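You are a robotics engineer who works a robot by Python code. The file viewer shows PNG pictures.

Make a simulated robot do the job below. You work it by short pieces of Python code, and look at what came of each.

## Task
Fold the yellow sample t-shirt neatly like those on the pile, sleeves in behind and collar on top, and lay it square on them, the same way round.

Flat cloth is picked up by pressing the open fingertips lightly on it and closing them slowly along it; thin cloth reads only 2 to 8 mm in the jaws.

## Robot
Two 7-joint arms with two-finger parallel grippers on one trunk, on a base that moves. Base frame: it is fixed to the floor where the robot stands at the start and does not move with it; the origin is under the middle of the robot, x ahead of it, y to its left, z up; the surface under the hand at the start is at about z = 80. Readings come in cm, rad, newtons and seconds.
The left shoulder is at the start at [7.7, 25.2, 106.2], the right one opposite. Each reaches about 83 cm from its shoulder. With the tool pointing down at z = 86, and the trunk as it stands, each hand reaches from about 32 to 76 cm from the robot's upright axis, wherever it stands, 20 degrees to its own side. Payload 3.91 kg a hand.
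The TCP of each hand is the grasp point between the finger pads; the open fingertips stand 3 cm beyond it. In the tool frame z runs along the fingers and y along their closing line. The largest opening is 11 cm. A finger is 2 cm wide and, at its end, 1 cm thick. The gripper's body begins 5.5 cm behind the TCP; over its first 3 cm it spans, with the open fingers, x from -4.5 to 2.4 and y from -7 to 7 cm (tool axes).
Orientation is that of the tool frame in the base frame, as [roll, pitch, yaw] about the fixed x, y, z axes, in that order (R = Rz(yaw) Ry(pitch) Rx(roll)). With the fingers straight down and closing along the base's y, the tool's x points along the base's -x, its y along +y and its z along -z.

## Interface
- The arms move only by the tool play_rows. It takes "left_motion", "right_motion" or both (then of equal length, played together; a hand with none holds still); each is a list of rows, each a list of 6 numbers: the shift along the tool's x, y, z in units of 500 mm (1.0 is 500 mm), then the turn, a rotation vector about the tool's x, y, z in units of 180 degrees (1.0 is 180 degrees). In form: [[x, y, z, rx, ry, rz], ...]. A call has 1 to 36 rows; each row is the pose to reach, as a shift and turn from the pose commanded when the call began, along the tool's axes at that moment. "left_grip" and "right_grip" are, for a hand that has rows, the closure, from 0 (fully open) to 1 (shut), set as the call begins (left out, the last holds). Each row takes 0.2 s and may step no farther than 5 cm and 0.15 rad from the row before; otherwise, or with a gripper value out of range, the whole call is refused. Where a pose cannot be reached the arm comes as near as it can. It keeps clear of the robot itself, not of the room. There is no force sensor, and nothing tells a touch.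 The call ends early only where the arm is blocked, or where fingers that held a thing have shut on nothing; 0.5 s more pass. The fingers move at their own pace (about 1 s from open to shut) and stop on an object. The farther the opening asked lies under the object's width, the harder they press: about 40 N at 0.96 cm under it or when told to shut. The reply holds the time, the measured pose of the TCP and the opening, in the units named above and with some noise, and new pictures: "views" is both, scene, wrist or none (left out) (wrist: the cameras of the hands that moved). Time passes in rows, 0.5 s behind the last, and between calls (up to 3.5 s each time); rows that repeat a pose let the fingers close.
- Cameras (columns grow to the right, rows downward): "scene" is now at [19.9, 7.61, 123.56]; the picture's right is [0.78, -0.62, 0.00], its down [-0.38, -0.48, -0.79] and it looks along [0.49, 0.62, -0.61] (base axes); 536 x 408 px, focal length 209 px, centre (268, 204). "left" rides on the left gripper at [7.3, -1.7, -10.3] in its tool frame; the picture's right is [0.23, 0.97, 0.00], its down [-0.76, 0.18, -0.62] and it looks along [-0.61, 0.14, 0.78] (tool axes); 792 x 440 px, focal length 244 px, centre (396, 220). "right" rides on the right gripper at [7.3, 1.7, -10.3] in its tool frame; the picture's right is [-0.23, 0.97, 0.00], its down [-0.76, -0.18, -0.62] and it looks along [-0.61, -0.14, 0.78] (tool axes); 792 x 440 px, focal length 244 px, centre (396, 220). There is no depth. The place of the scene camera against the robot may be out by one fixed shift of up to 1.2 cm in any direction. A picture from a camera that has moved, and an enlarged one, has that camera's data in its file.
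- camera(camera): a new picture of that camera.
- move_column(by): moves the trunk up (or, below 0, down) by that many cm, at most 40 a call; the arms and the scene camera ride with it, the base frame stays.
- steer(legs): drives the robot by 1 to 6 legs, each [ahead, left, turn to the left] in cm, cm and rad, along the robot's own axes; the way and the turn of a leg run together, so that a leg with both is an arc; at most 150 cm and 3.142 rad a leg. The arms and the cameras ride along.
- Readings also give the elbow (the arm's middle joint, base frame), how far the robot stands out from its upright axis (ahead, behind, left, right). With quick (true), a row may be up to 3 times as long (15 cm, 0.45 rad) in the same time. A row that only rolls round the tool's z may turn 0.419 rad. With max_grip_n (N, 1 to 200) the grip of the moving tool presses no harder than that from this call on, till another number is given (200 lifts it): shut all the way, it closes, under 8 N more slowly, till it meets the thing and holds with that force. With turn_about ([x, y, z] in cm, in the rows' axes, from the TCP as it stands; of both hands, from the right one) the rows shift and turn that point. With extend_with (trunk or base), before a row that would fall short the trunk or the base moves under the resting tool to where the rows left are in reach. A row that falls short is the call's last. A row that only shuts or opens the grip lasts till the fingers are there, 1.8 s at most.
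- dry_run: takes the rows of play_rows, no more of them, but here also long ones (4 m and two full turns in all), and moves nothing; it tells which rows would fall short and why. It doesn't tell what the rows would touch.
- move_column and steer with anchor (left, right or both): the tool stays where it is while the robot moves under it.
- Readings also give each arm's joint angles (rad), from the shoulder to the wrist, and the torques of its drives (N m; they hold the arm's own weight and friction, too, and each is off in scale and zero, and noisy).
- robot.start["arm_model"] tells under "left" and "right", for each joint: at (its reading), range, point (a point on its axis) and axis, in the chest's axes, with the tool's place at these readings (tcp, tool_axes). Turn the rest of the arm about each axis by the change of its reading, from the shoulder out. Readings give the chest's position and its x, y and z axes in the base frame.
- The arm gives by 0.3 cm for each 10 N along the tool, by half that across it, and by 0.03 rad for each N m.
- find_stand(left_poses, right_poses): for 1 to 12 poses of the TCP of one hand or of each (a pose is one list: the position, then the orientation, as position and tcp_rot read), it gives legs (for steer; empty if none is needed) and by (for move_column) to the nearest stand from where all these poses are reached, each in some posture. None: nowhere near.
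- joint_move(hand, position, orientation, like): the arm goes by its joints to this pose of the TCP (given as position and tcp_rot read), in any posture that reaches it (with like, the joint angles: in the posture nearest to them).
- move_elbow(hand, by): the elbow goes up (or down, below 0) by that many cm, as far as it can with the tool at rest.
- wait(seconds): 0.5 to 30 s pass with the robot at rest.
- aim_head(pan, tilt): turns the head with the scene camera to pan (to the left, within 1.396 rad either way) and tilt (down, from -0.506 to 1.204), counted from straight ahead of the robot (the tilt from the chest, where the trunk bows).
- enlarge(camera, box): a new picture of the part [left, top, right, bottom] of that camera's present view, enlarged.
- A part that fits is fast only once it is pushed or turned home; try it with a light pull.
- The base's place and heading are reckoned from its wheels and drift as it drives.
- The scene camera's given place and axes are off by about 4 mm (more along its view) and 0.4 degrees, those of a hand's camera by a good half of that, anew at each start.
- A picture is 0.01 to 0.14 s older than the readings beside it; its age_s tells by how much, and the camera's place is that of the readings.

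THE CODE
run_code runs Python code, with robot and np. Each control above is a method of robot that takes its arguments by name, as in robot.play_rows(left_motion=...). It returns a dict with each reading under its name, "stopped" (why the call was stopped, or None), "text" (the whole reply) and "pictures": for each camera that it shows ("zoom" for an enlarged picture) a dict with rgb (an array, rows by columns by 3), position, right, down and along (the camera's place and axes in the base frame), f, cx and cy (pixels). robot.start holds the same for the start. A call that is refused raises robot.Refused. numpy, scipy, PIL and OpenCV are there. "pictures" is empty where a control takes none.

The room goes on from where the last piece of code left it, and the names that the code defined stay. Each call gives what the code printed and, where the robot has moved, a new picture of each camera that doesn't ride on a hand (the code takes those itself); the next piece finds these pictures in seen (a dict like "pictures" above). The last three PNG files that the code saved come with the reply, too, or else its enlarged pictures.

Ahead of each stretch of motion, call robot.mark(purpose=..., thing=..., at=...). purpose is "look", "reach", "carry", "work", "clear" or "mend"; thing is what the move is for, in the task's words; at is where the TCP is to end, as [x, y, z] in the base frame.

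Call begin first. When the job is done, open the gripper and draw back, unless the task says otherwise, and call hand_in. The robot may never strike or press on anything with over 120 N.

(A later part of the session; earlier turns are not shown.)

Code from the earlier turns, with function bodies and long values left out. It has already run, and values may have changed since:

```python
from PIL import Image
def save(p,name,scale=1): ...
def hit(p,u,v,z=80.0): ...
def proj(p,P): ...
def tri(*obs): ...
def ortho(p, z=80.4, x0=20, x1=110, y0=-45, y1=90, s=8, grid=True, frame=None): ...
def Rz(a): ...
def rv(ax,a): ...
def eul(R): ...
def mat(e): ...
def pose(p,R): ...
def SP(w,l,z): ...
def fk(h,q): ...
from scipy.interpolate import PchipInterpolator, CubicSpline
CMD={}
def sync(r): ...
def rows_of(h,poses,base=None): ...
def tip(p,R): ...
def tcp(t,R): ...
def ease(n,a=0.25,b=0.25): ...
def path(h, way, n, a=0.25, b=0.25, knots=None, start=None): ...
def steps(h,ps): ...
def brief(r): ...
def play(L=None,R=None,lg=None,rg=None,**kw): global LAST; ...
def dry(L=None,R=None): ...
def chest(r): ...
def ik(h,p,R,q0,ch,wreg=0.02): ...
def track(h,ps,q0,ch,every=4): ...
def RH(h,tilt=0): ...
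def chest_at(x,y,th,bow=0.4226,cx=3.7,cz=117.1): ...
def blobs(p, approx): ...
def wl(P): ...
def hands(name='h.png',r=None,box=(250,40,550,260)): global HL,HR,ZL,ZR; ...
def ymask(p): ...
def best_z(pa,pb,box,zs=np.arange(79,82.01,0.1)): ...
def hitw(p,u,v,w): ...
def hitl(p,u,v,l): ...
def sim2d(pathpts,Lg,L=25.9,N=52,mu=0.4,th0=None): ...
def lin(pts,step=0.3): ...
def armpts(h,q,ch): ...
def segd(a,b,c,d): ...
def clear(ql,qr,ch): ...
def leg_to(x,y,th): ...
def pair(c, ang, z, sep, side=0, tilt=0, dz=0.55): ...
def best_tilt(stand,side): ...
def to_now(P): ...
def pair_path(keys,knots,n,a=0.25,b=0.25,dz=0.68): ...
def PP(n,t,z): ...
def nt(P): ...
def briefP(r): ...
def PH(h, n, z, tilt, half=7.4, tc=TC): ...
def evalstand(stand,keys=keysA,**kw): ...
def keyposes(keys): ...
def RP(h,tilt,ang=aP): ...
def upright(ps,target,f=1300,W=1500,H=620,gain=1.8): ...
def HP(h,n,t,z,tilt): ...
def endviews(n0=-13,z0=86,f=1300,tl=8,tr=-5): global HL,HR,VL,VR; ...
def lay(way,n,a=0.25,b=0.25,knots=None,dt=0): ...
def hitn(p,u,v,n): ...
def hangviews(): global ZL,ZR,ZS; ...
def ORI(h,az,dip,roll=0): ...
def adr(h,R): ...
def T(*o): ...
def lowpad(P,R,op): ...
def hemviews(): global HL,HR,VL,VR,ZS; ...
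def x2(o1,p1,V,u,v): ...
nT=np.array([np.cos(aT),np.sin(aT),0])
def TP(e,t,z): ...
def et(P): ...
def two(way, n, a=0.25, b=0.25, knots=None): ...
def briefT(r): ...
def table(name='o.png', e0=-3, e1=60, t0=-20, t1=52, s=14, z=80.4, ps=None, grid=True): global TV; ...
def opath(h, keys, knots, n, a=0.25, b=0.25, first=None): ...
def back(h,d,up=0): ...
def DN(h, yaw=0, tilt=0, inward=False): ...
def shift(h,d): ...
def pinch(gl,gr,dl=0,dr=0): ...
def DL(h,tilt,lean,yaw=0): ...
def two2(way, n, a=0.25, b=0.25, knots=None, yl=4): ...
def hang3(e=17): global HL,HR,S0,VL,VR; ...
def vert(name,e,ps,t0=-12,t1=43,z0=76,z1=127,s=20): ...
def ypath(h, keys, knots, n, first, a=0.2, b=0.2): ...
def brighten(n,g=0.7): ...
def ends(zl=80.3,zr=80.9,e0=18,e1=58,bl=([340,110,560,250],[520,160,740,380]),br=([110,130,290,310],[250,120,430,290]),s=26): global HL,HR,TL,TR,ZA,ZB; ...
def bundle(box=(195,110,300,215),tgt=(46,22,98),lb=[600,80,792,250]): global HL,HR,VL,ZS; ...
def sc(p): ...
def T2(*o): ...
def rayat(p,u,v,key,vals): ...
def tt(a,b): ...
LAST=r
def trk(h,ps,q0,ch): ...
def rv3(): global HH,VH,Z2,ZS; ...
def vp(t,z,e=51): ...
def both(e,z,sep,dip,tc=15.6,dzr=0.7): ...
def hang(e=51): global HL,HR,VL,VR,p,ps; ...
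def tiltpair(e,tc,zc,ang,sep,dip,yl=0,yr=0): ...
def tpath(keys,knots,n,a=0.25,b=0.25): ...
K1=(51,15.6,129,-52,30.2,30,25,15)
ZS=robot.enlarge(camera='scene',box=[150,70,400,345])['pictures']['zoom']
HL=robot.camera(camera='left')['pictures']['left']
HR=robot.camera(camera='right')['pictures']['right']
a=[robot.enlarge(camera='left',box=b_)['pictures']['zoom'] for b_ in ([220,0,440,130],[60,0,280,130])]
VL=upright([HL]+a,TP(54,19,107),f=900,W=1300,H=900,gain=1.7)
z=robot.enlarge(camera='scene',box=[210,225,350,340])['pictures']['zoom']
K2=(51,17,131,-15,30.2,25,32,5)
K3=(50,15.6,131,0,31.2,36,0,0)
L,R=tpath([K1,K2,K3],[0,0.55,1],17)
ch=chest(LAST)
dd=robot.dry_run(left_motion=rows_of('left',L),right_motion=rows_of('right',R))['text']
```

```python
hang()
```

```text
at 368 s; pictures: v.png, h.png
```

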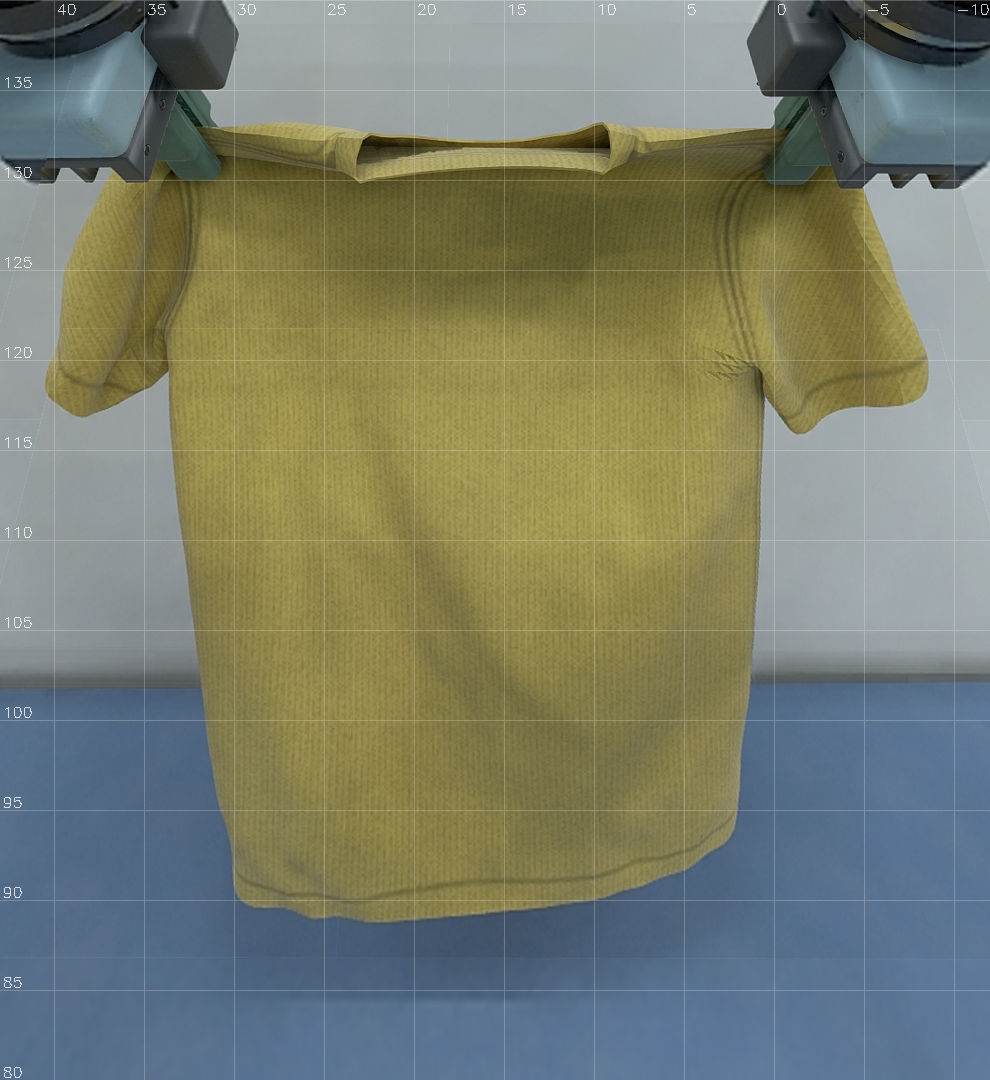

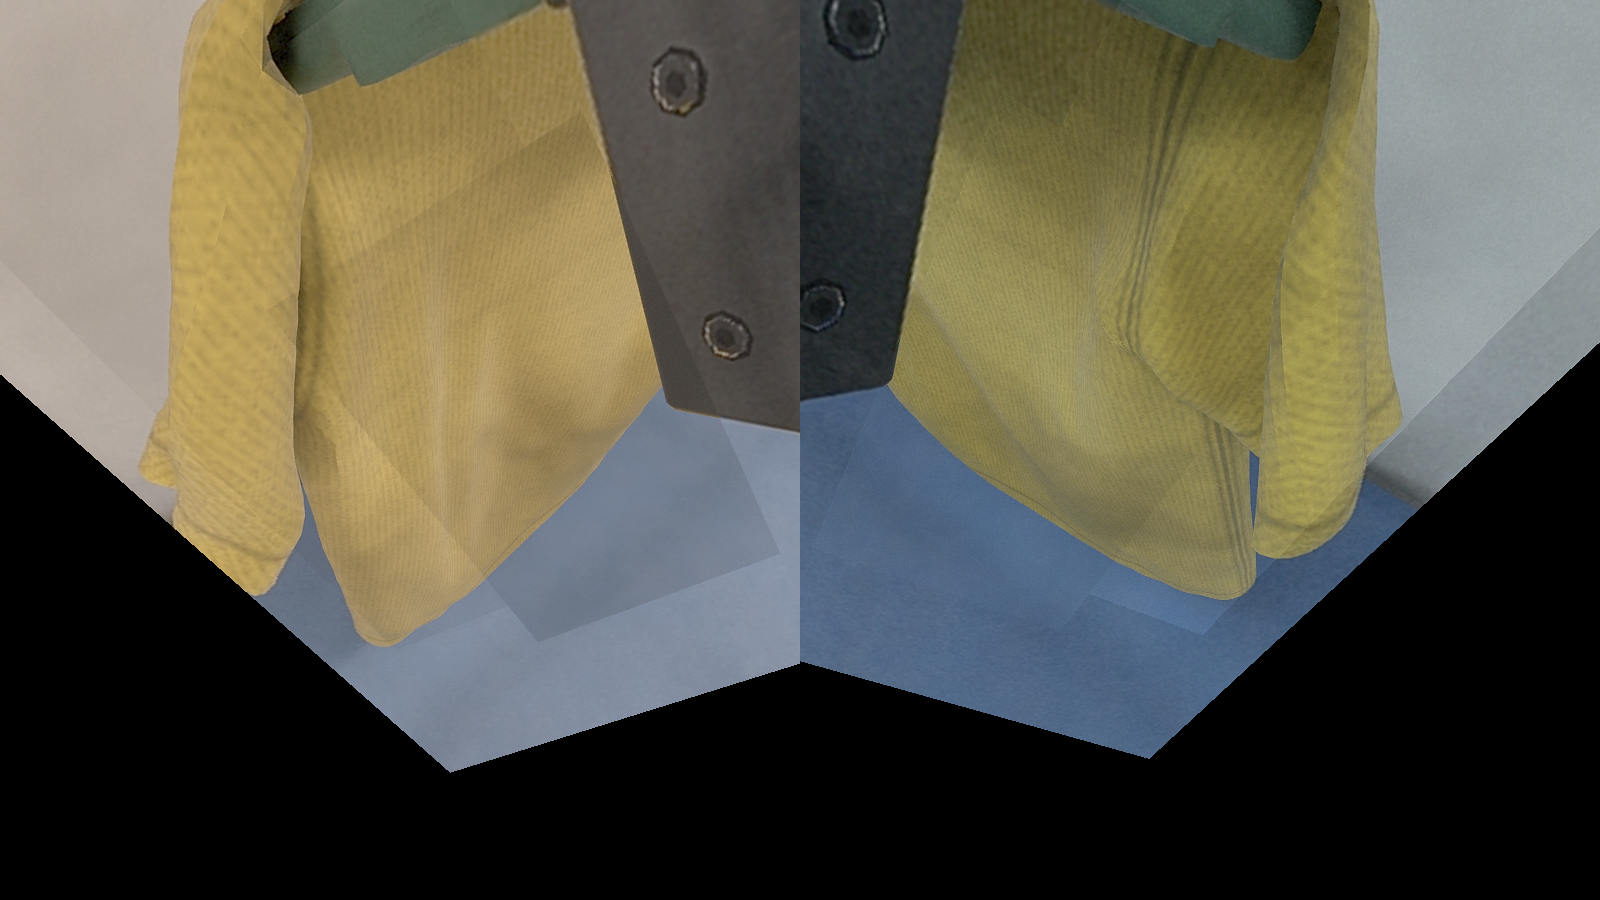

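```python
ch=chest(LAST)
def bpath(keys,knots,n,a=0.25,b=0.25):
    # keys: (e,z,sep,dip,tc)
    f=PchipInterpolator(knots,np.array(keys,float)); P=[both(*f(s)) for s in np.clip(ease(n,a,b),0,1)]
    return [x[0] for x in P],[x[1] for x in P]
B0=(50,131,31.2,36,15.6)
for e0,dip in ((32,45),(28,45),(24,45),(28,55),(24,55),(28,35)):
    L,R=bpath([B0,(e0,125,31.2,dip,15.6)],[0,1],12); print(e0,dip,end=' '); trk('left',L,LAST['left_joint angles'],ch)
    print('   ',robot.dry_run(left_motion=rows_of('left',L),right_motion=rows_of('right',R))['text'][:260])
```

```text
32 45 left [ 2.69  0.75 -1.29  2.33  1.68 -1.77  0.01] err 0.0 elbow [ 19.23  61.26 134.12] lowest 132.5
    left hand would fall short: row 10, 11, 12 (row 10: the arm would meet the robot's body; short by 1.2 cm and 0.017 rad; the last pose is in reach with the trunk moved by 5.0 cm; with extend_with the robot looks for a place from which the rows are in reach)
rig
28 45 left [ 2.76  0.74 -1.24  2.4   1.8  -1.79  0.11] err 0.0 elbow [ 17.99  61.14 135.53] lowest 132.6
    left hand would fall short: row 8, 9, 10, 11, 12 (row 8: the arm would meet the robot's body; short by 1.1 cm and 0.0 rad; the last pose is in reach with the trunk moved by 5.0 cm; with extend_with the robot looks for a place from which the rows are in reach)

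24 45 left [ 2.84  0.73 -1.19  2.45  1.94 -1.8   0.21] err 0.0 elbow [ 16.49  60.81 137.2 ] lowest 132.6
    left hand would fall short: row 7, 8, 9, 10, 11, 12 (row 7: the arm would meet the robot's body; short by 1.8 cm and 0.017 rad; no clear posture reaches the last pose from here; it does with the base -7.1 cm ahead and -7.1 to the left; it does with the tool tu
28 55 left [ 2.73  0.73 -1.25  2.28  1.92 -1.81  0.03] err 0.0 elbow [ 18.65  60.87 135.17] lowest 132.6
    left hand would fall short: row 9, 10, 11, 12 (row 9: the arm would meet the robot's body; short by 2.1 cm and 0.035 rad; the last pose is in reach with the trunk moved by 5.0 cm; with extend_with the robot looks for a place from which the rows are in reach)
r
24 55 left [ 2.8   0.73 -1.2   2.34  2.04 -1.81  0.13] err 0.0 elbow [ 17.26  60.8  136.55] lowest 132.6
    left hand would fall short: row 7, 8, 9, 10, 11, 12 (row 7: the arm would meet the robot's body; short by 0.9 cm and 0.017 rad; no clear posture reaches the last pose from here; it does with the base -10.0 cm ahead and 0.0 to the left; it does with the tool tu
28 35 left [ 2.78  0.74 -1.24  2.51  1.67 -1.8   0.2 ] err 0.11 elbow [ 17.7   61.   135.96] lowest 132.5
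    left hand would fall short: row 8, 9, 10, 11, 12 (row 8: the arm would meet the robot's body; short by 2.0 cm and 0.0 rad; no clear posture reaches the last pose from here; it does with the base -10.0 cm ahead and 0.0 to the left; it does with the tool turned
at 368 s; pictures: scene
```

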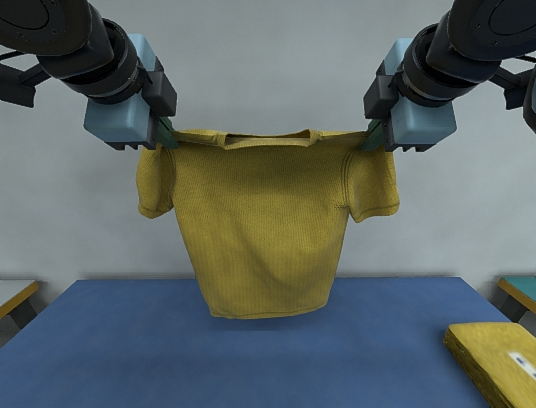

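```python
robot.mark(purpose='carry',thing='yellow sample t-shirt: back to the near edge of the table',at=[float(x) for x in CMD['left'][0]-25*nT])
r=robot.steer(legs=[[-25,0,0]]); LAST=r; sync(r); briefT(r); print(r['robot x, y, heading'],et(np.r_[r['robot x, y, heading'][:2],0]))
r=robot.aim_head(pan=0.0,tilt=0.68); LAST=r
```

```text
t 370.8 None
left [ 25.12  31.27 130.96] [13.4 36.1 -0.3] err [0. 0. 0.] open 0.34 [2.58, 0.644, -1.426, 1.834, 1.283, -1.576, -0.398]
right [ 25.24   0.3  131.53] [13.7 35.8 -0.2] err [0. 0. 0.] open 0.28 [2.47, 0.611, -1.274, 1.817, 1.206, -1.67, -0.438]
[-0.26, 16.02, 0.235] [-31.19  15.63   0.  ]
at 372 s; pictures: scene
```

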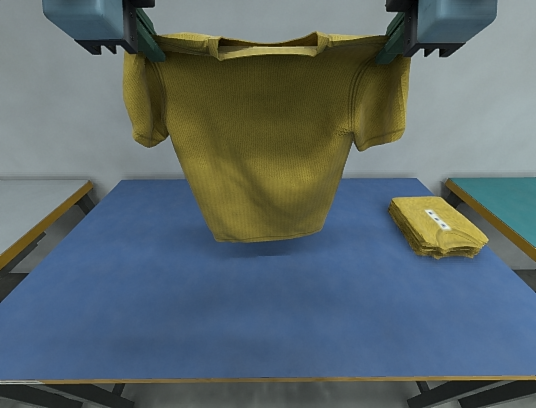

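```python
B0=(25.1,131,31.0,36,15.7)
L,R=bpath([B0,(15.5,127.5,31.0,41,15.7),(13,123.8,31.0,43,15.7),(19,120,31.0,45,15.7),(27,116.5,31.0,47,15.7)],[0,0.32,0.5,0.74,1],20,0.2,0.2)
print(steps('left',L),steps('right',R))
dd=robot.dry_run(left_motion=rows_of('left',L),right_motion=rows_of('right',R))['text']; print(dd)
if 'every row is in reach' in dd:
    robot.mark(purpose='work',thing='yellow sample t-shirt: lay its hem half face down',at=[float(x) for x in L[-1][0]])
    r=play(L,R); briefT(r); print(et(r['left_elbow']),et(r['right_elbow']))
    ZS=robot.enlarge(camera='scene',box=[165,170,375,310])['pictures']['zoom']; save(ZS,'s.png',2.4); Image.fromarray(brighten('s.png',0.6)).save('s.png')
    HL=robot.camera(camera='left')['pictures']['left']; HR=robot.camera(camera='right')['pictures']['right']
    a=[robot.enlarge(camera='left',box=b_)['pictures']['zoom'] for b_ in ([130,60,400,260],)]
    VL=upright([HL]+a,TP(25,28,92),f=700,W=800,H=900,gain=1.7)
    b_=[robot.enlarge(camera='right',box=b_)['pictures']['zoom'] for b_ in ([390,60,660,260],)]
    VR=upright([HR]+b_,TP(25,3,92),f=700,W=800,H=900,gain=1.3)
    Image.fromarray(np.hstack([VL['rgb'],VR['rgb']])).save('h.png')
```

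```text
(np.float64(2.11), 0.016) (np.float64(2.11), 0.016)
every row is in reach
t 378.5 None
left [ 26.89  31.13 116.6 ] [13.5 47.  -0.3] err [-0.09 -0.09  0.1 ] open 0.34 [2.358, 0.674, -1.522, 1.918, 1.227, -1.494, -0.316]
right [ 26.89   0.29 117.24] [14.1 46.7 -0.6] err [-0.13  0.05  0.03] open 0.28 [2.292, 0.663, -1.421, 1.908, 1.196, -1.553, -0.347]
[  0.65  59.35 126.7 ] [  1.19 -27.74 125.3 ]
at 379 s; pictures: scene, s.png, h.png
```

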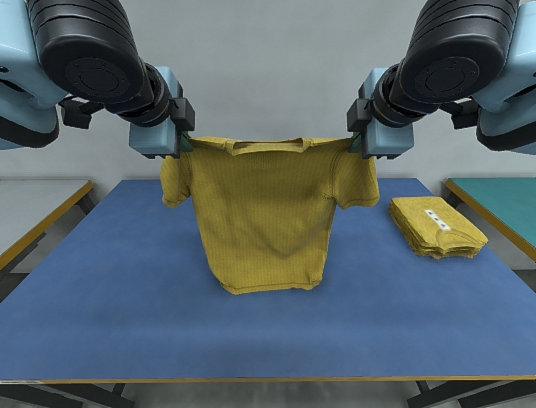

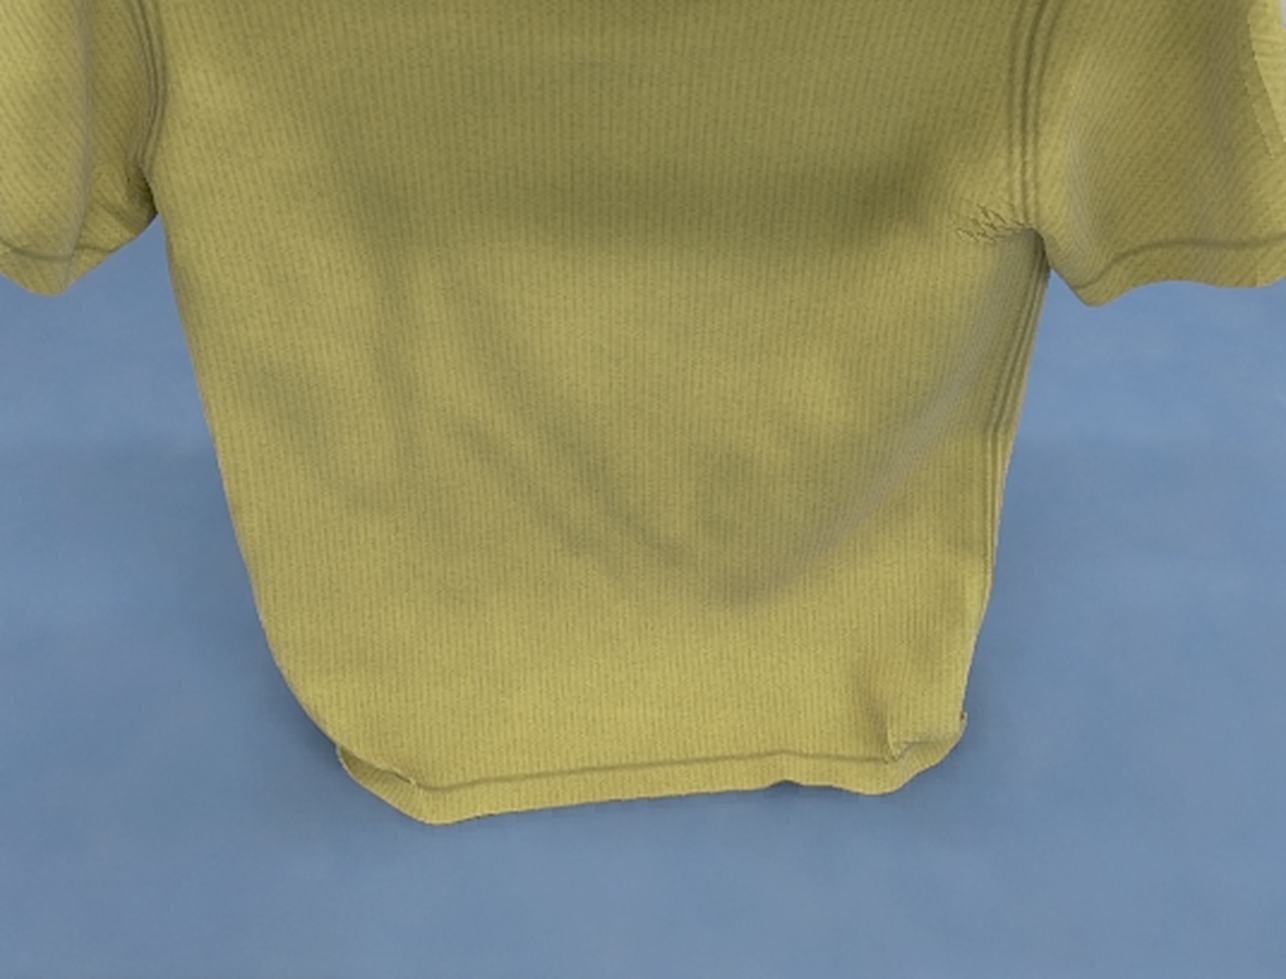

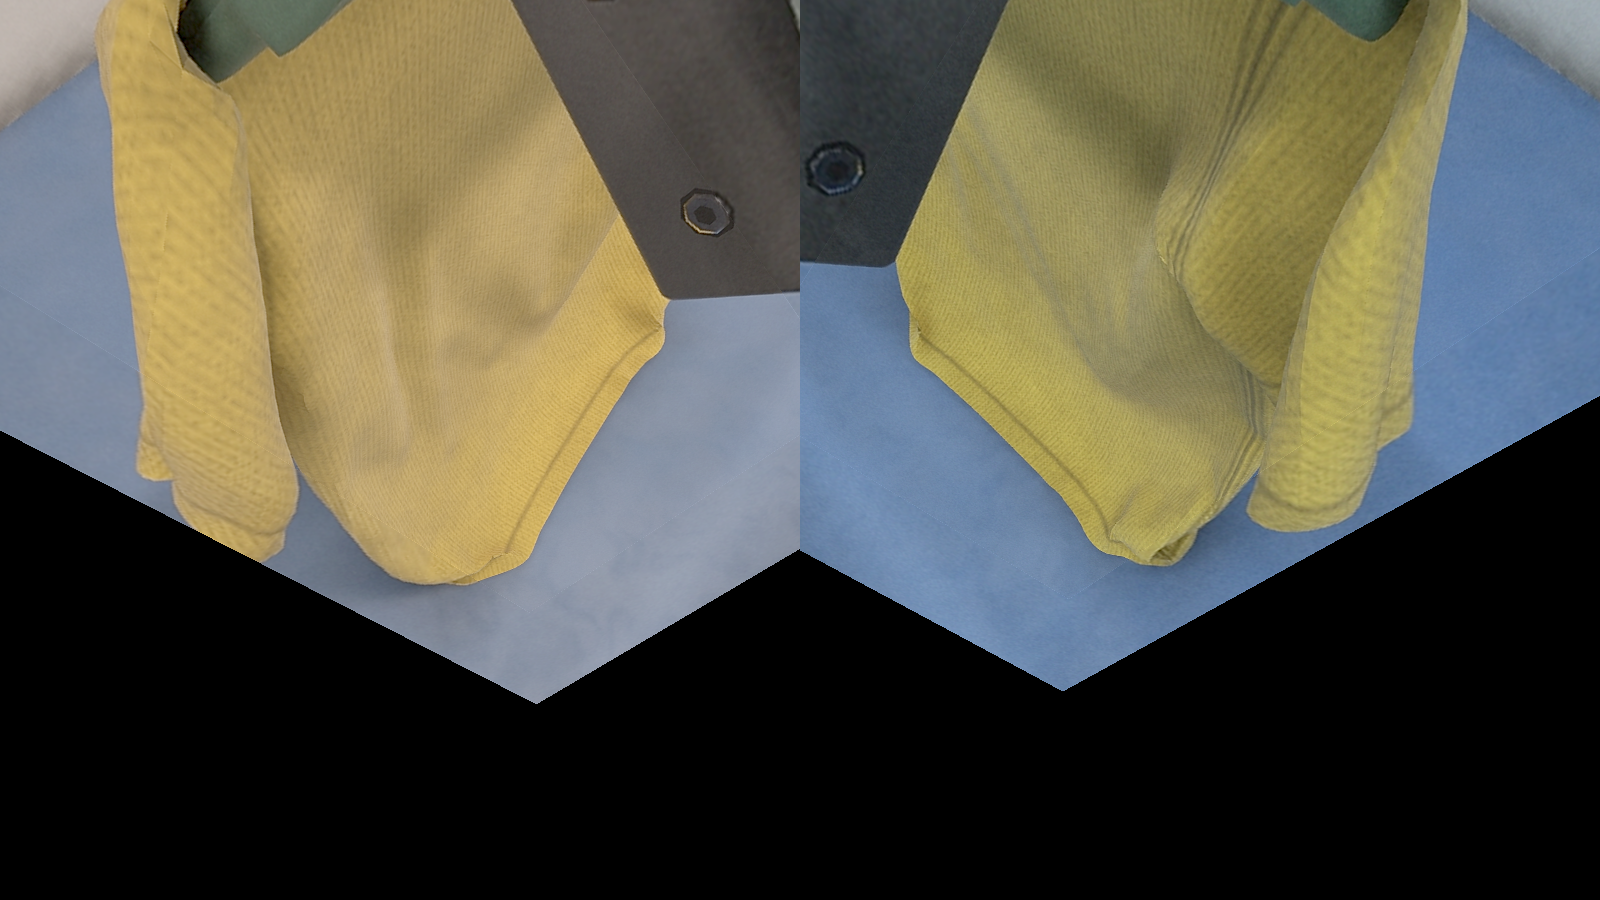

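```python
L,R=bpath([(27,116.5,31.0,47,15.7),(34,112,31.0,48,15.7)],[0,1],7)
dd=robot.dry_run(left_motion=rows_of('left',L),right_motion=rows_of('right',R))['text']; print(dd)
def layviews(e,box):
    global ZS,HL,HR,VL,VR
    ZS=robot.enlarge(camera='scene',box=list(box))['pictures']['zoom']; save(ZS,'s.png',2.4); Image.fromarray(brighten('s.png',0.6)).save('s.png')
    HL=robot.camera(camera='left')['pictures']['left']; HR=robot.camera(camera='right')['pictures']['right']
    a=[robot.enlarge(camera='left',box=b_)['pictures']['zoom'] for b_ in ([130,60,400,260],[10,60,280,260])]
    VL=upright([HL]+a,TP(e,28,84),f=600,W=800,H=900,gain=1.7)
    b_=[robot.enlarge(camera='right',box=b_)['pictures']['zoom'] for b_ in ([390,60,660,260],[510,60,780,260])]
    VR=upright([HR]+b_,TP(e,3,84),f=600,W=800,H=900,gain=1.3)
    Image.fromarray(np.hstack([VL['rgb'],VR['rgb']])).save('h.png')
if 'every row is in reach' in dd:
    robot.mark(purpose='work',thing='yellow sample t-shirt: lay its hem half face down',at=[float(x) for x in L[-1][0]+18*nT])
    r=play(L,R)
    r=robot.steer(legs=[[18,0,0]]); LAST=r; sync(r); briefT(r); print(r['robot x, y, heading'],et(np.r_[r['robot x, y, heading'][:2],0]))
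    layviews(48,[175,165,365,305])
```

```text
every row is in reach
t 383.2 None
left [ 51.51  31.15 112.13] [13.4 48.  -0.1] err [0. 0. 0.] open 0.34 [2.26, 0.597, -1.58, 1.686, 1.154, -1.353, -0.435]
right [ 51.49   0.26 112.78] [14.1 47.9 -0.6] err [0. 0. 0.] open 0.28 [2.189, 0.588, -1.464, 1.677, 1.11, -1.419, -0.469]
[16.92, 20.2, 0.239] [-13.5   15.66   0.  ]
at 385 s; pictures: scene, s.png, h.png
```

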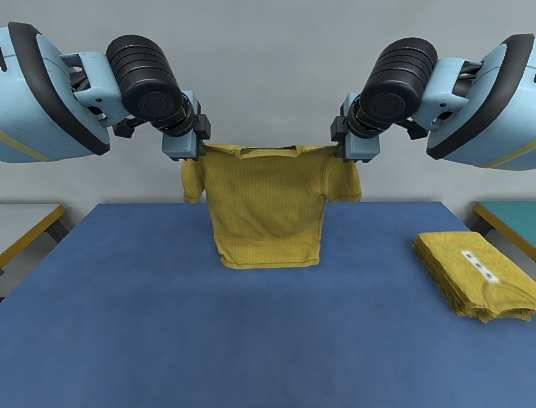

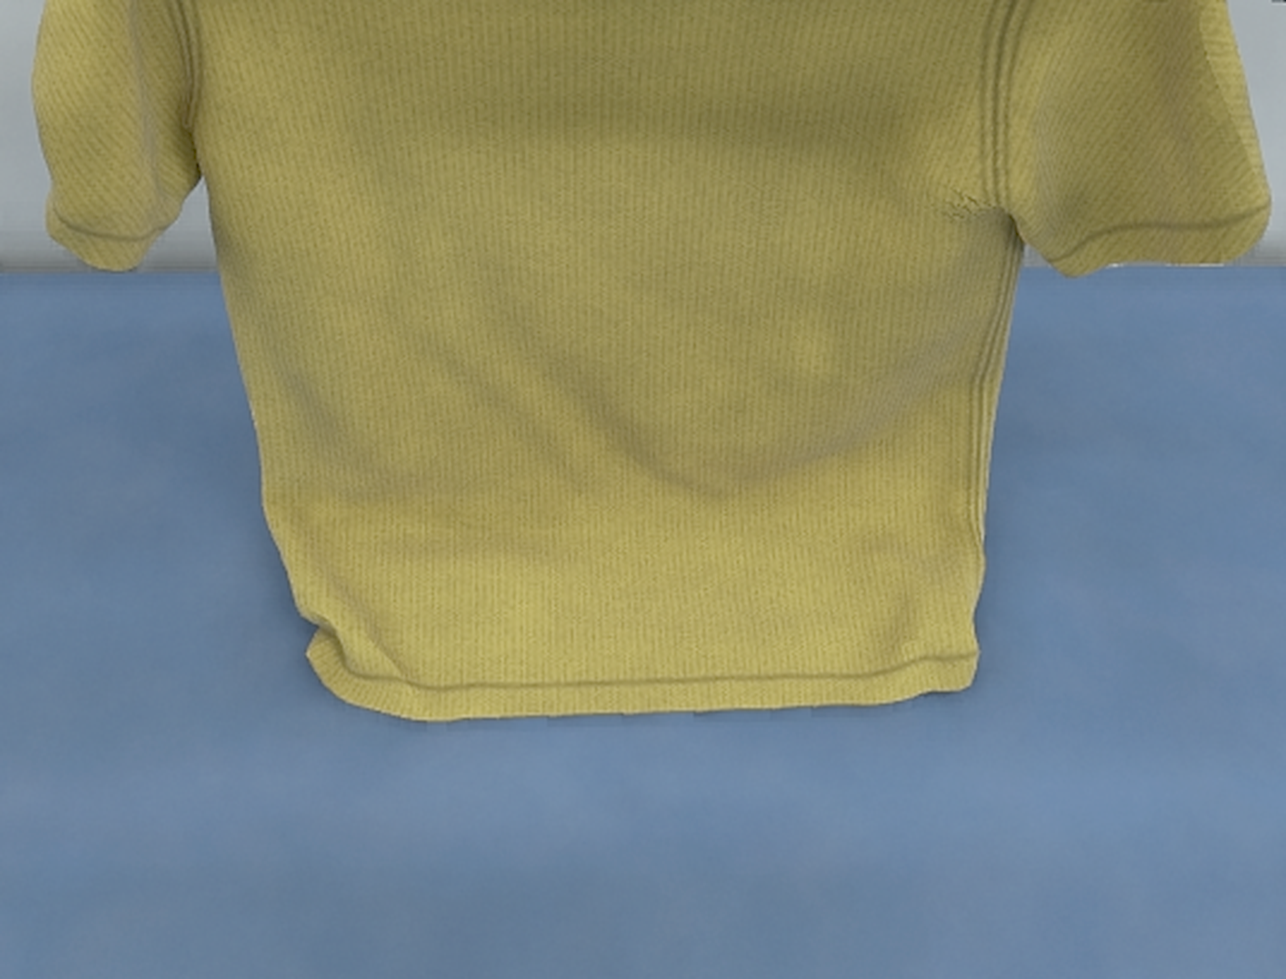

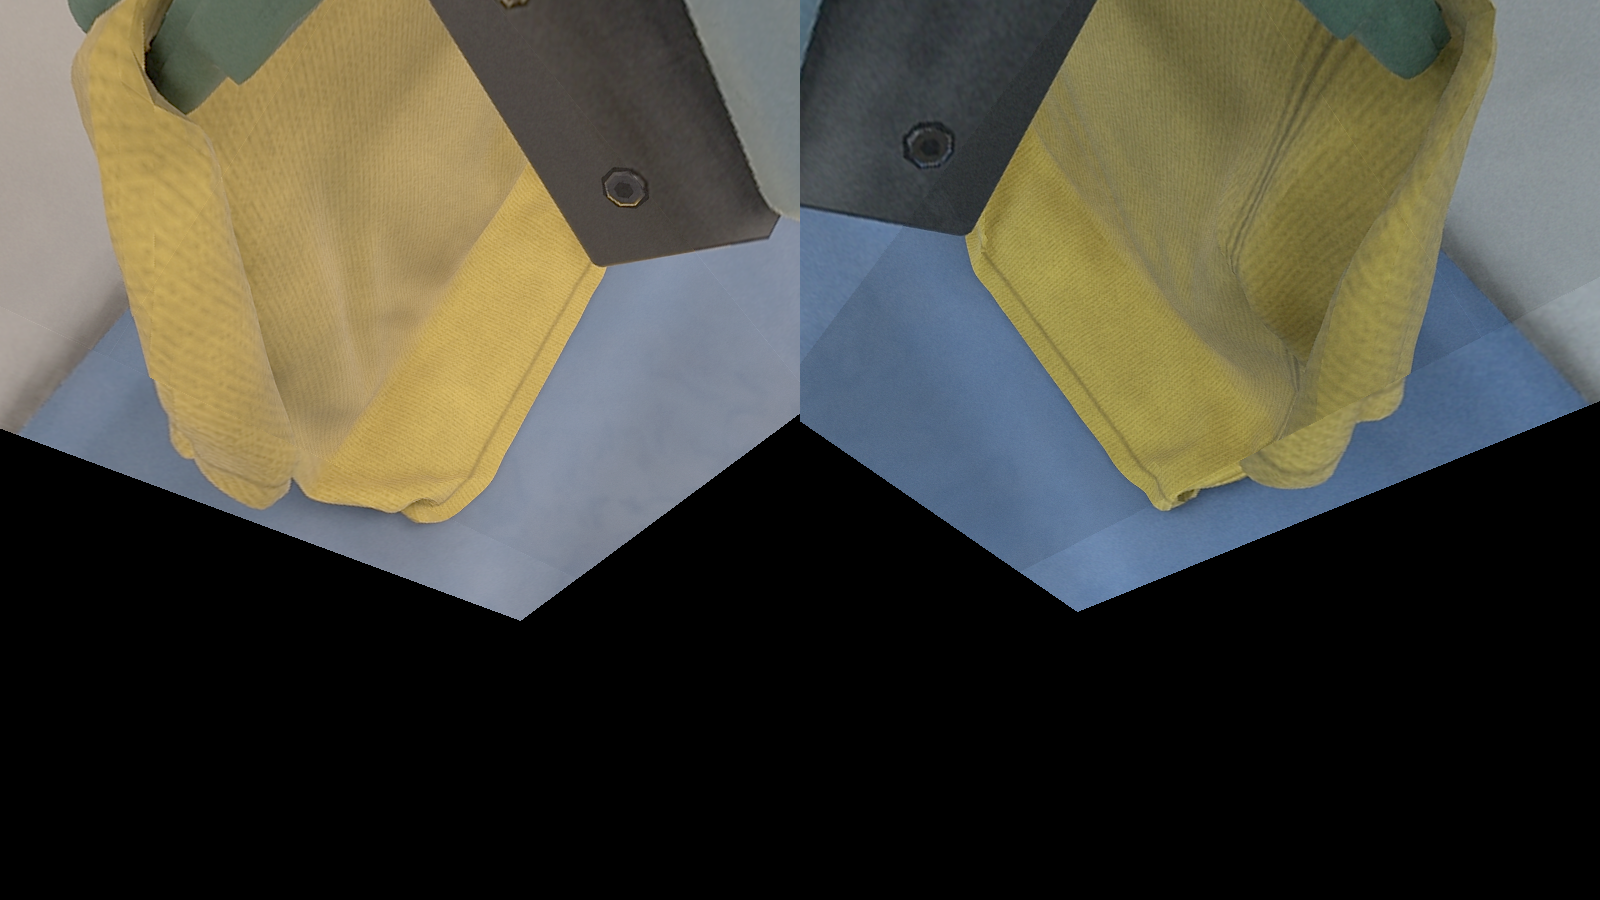

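```python
S=sc(ZS); k=2.4
for nm,(u,v) in dict(hemL=(308,655),hemL2=(430,720),hemM=(650,712),hemR=(975,688),bendL=(265,500),bendR=(985,545),midL=(298,610),midR=(975,620)).items():
    print(nm,et(hit(S,u/k,v/k,81.0)))
print('L',[et(hit(VL,u,v,80.6)) for u,v in ((430,522),(490,485),(560,362),(305,495))])
print('R',[et(hit(VR,u,v,81.2)) for u,v in ((365,510),(300,440),(172,262),(440,478))])
a=robot.enlarge(camera='left',box=[130,130,270,240])['pictures']['zoom']; b=robot.enlarge(camera='right',box=[520,130,660,240])['pictures']['zoom']
V1=upright([HL,a],TP(45,28,81),f=1600,W=800,H=700,gain=1.7); V2=upright([HR,b],TP(45,3,81),f=1600,W=800,H=700,gain=1.3)
Image.fromarray(np.hstack([V1['rgb'],V2['rgb']])).save('h.png')
```

```text
hemL [45.49 30.4  81.  ]
hemL2 [42.19 24.65 81.  ]
hemM [42.58 15.32 81.  ]
hemR [43.77  1.25 81.  ]
bendL [54.63 34.12 81.  ]
bendR [51.75 -0.74 81.  ]
midL [47.95 31.29 81.  ]
midR [47.37  0.57 81.  ]
L [array([44.13, 30.35, 80.6 ]), array([41.93, 25.91, 80.6 ]), array([42.13, 14.86, 80.6 ]), array([52.44, 33.3 , 80.6 ])]
R [array([44.13,  1.52, 81.2 ]), array([43.06,  8.3 , 81.2 ]), array([42.34, 26.45, 81.2 ]), array([49.66,  0.51, 81.2 ])]
at 385 s; pictures: h.png
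```

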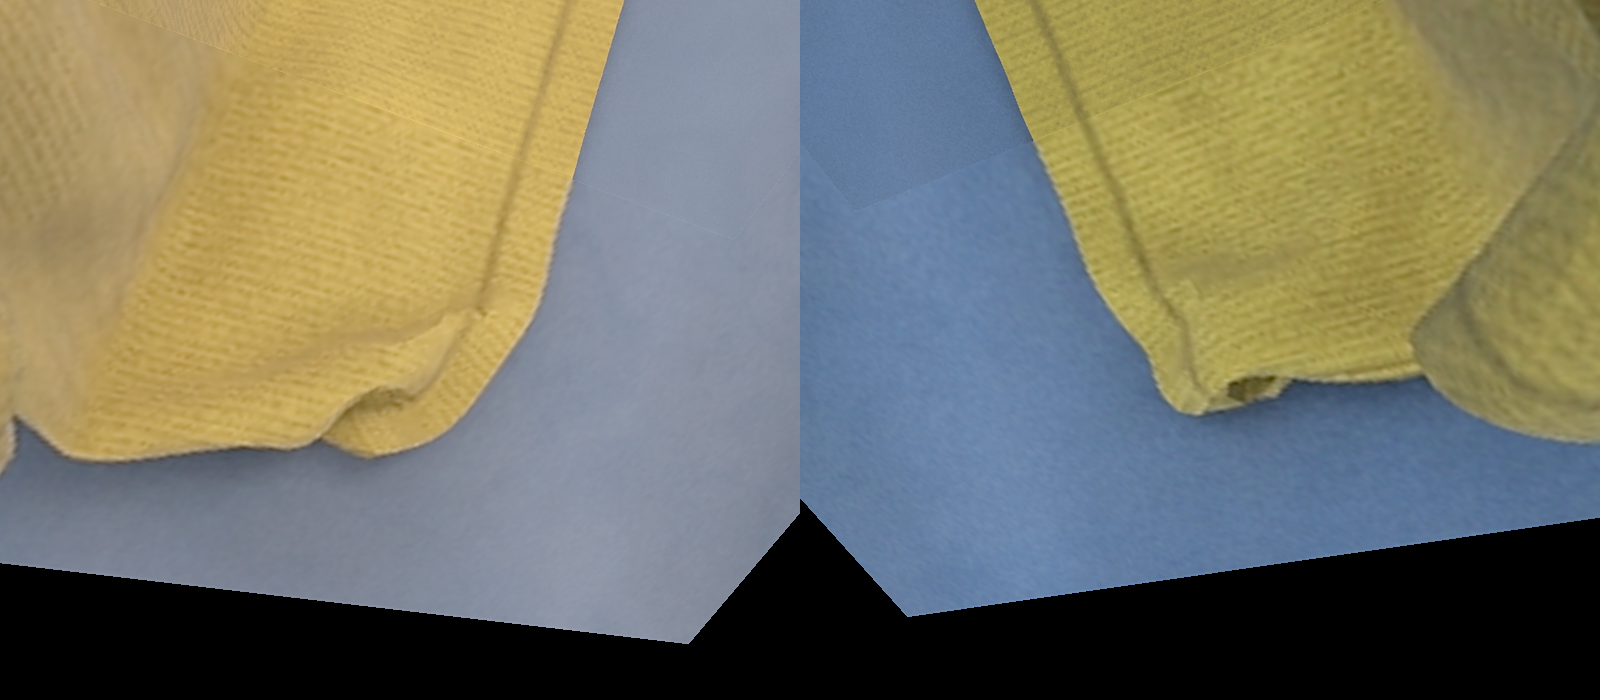

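```python
L,R=bpath([(51.5,112.1,31.0,48,15.7),(43,121,31.0,45,15.7),(32,126,31.0,43,15.7)],[0,0.5,1],12)
dd=robot.dry_run(left_motion=rows_of('left',L),right_motion=rows_of('right',R))['text']; print(dd)
if 'every row is in reach' in dd:
    robot.mark(purpose='mend',thing='yellow sample t-shirt: take it off the table to draw it over the edge',at=[float(x) for x in L[-1][0]-46*nT])
    r=play(L,R)
    r=robot.steer(legs=[[-46,0,0]]); LAST=r; sync(r); briefT(r); print(r['robot x, y, heading'],et(np.r_[r['robot x, y, heading'][:2],0]))
```

```text
every row is in reach
t 391.0 None
left [-13.14  31.18 126.03] [13.1 43.4 -0. ] err [0. 0. 0.] open 0.34 [2.606, 0.726, -1.356, 2.157, 1.492, -1.717, -0.162]
right [-13.37   0.29 126.65] [13.5 43.  -0.2] err [0. 0. 0.] open 0.28 [2.513, 0.698, -1.234, 2.145, 1.454, -1.808, -0.176]
[-27.21, 9.73, 0.23] [-58.86  15.86   0.  ]
at 391 s; pictures: scene
```

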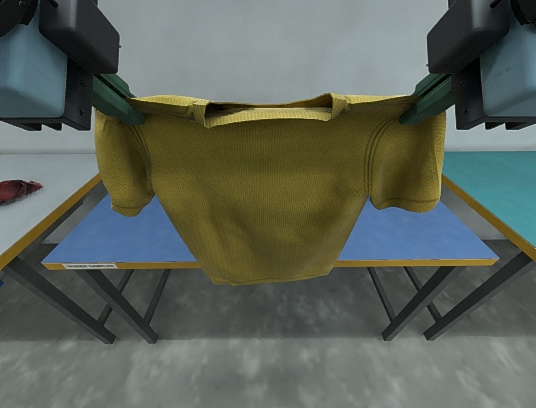

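```python
L,R=bpath([(-13.2,126,31.0,43,15.7),(-15.5,116,31.0,46,15.7),(-15,101,31.0,50,15.7),(-8,95.5,31.0,52,15.7),(6,95,31.0,52,15.7)],[0,0.22,0.52,0.7,1],28,0.15,0.2)
print(steps('left',L)); ch=chest(LAST); trk('left',L,LAST['left_joint angles'],ch); trk('right',R,LAST['right_joint angles'],ch)
dd=robot.dry_run(left_motion=rows_of('left',L),right_motion=rows_of('right',R))['text']; print(dd)
if 'every row is in reach' in dd:
    robot.mark(purpose='work',thing='yellow sample t-shirt: draw it over the table edge',at=[float(x) for x in L[-1][0]])
    r=play(L,R); briefT(r); print(et(r['left_elbow']),et(r['right_elbow']))
    ZS=robot.enlarge(camera='scene',box=[175,190,365,340])['pictures']['zoom']; save(ZS,'s.png',2.4); Image.fromarray(brighten('s.png',0.6)).save('s.png')
    HL=robot.camera(camera='left')['pictures']['left']; HR=robot.camera(camera='right')['pictures']['right']
    Image.fromarray(np.vstack([HL['rgb'],HR['rgb']])).save('h.png'); Image.fromarray(brighten('h.png',0.7)).save('h.png')
```

```text
(np.float64(2.41), 0.011)
left [ 2.05  0.59 -1.78  1.71  0.95 -1.15 -0.26] err 0.01 elbow [-23.49  57.08 117.69] lowest 117.7
right [ 1.97  0.6  -1.65  1.7   0.92 -1.22 -0.33] err 0.0 elbow [-24.07 -25.72 115.75] lowest 115.7
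every row is in reach
t 400.8 None
left [ 6.01 31.13 94.98] [13.3 51.8 -0.2] err [ 0.01 -0.06 -0.02] open 0.34 [2.049, 0.593, -1.77, 1.714, 0.942, -1.157, -0.257]
right [ 5.94  0.28 95.65] [13.8 51.9 -0.5] err [-0.08  0.06 -0.05] open 0.28 [2.0, 0.599, -1.684, 1.71, 0.93, -1.199, -0.304]
[-23.45  57.16 117.51] [-24.05 -25.72 116.3 ]
at 402 s; pictures: scene, s.png, h.png
```

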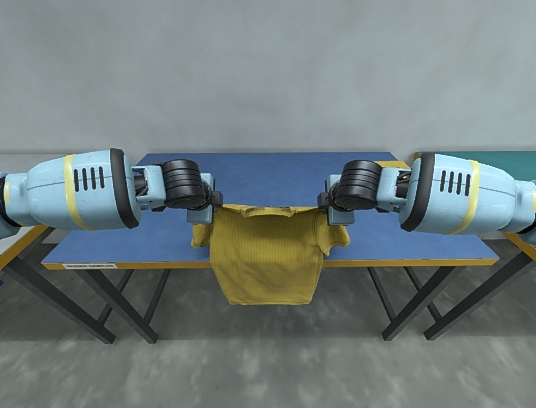

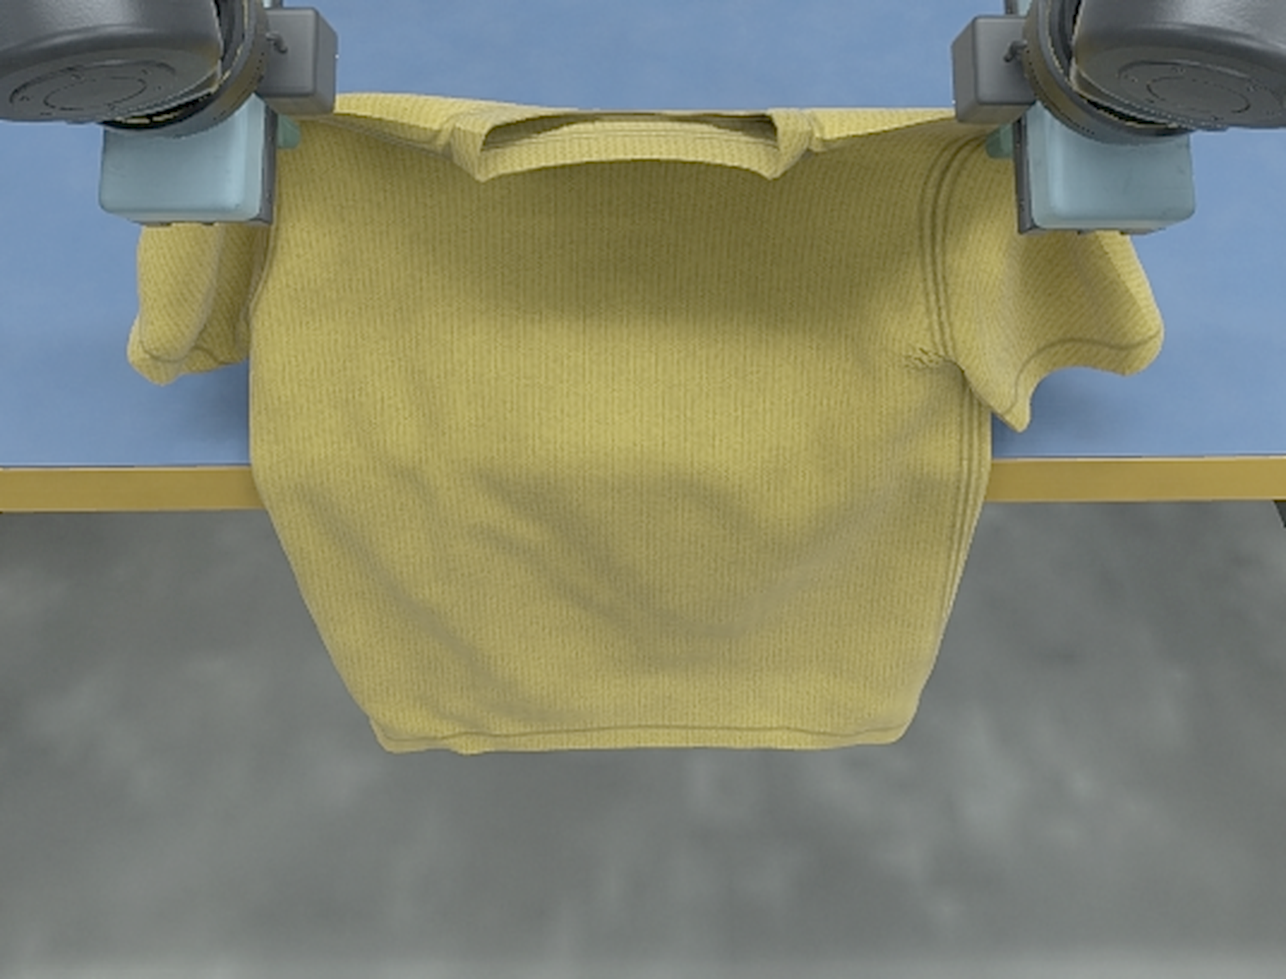

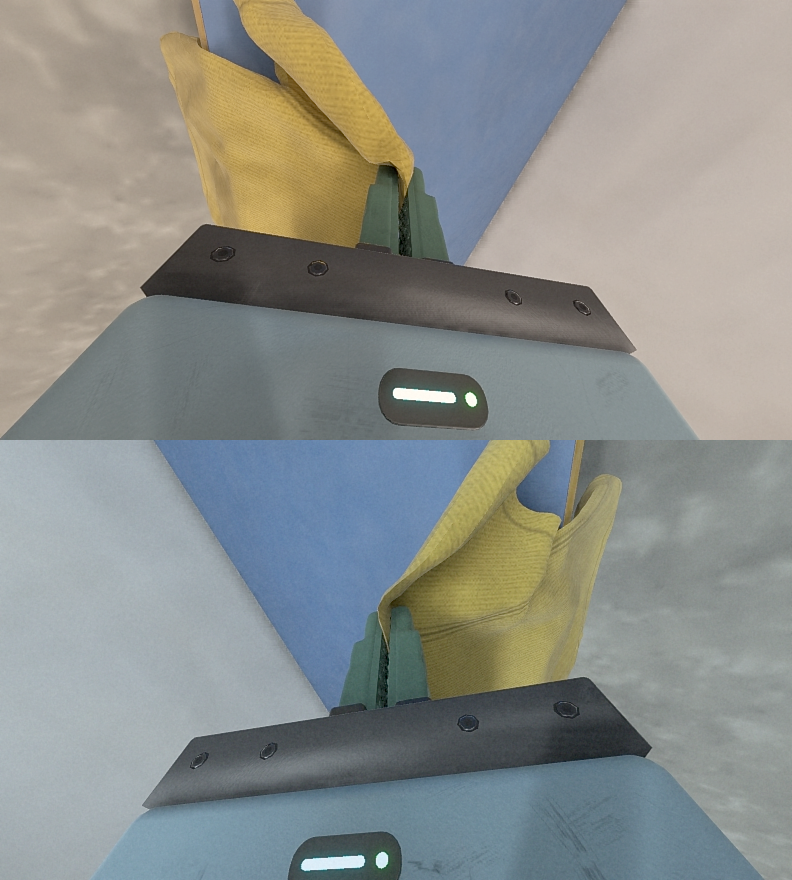

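```python
S=sc(ZS); print(et(hit(S,252/2.4,465/2.4,80.5)),et(hit(S,990/2.4,458/2.4,80.5)),et(hit(S,150/2.4,467/2.4,80)))
robot.mark(purpose='work',thing='yellow sample t-shirt: draw it over the table edge',at=[float(x) for x in CMD['left'][0]+42*nT])
r=robot.steer(legs=[[42,0,0.006]]); LAST=r; sync(r); briefT(r); print(r['robot x, y, heading'],et(np.r_[r['robot x, y, heading'][:2],0]))
layviews(36,[165,190,375,345])
```

```text
[-0.   33.51 80.5 ] [ 0.21 -0.41 80.5 ] [ 0.27 38.36 80.  ]
t 404.2 None
left [47.32 31.31 95.07] [13.8 52.2 -0.2] err [0. 0. 0.] open 0.34 [2.049, 0.592, -1.768, 1.71, 0.953, -1.161, -0.258]
right [47.45  0.49 95.71] [14.1 51.8 -0.5] err [0. 0. 0.] open 0.28 [2.0, 0.597, -1.684, 1.709, 0.93, -1.199, -0.304]
[13.5, 19.68, 0.235] [-16.95  15.95   0.  ]
at 406 s; pictures: scene, s.png, h.png
```

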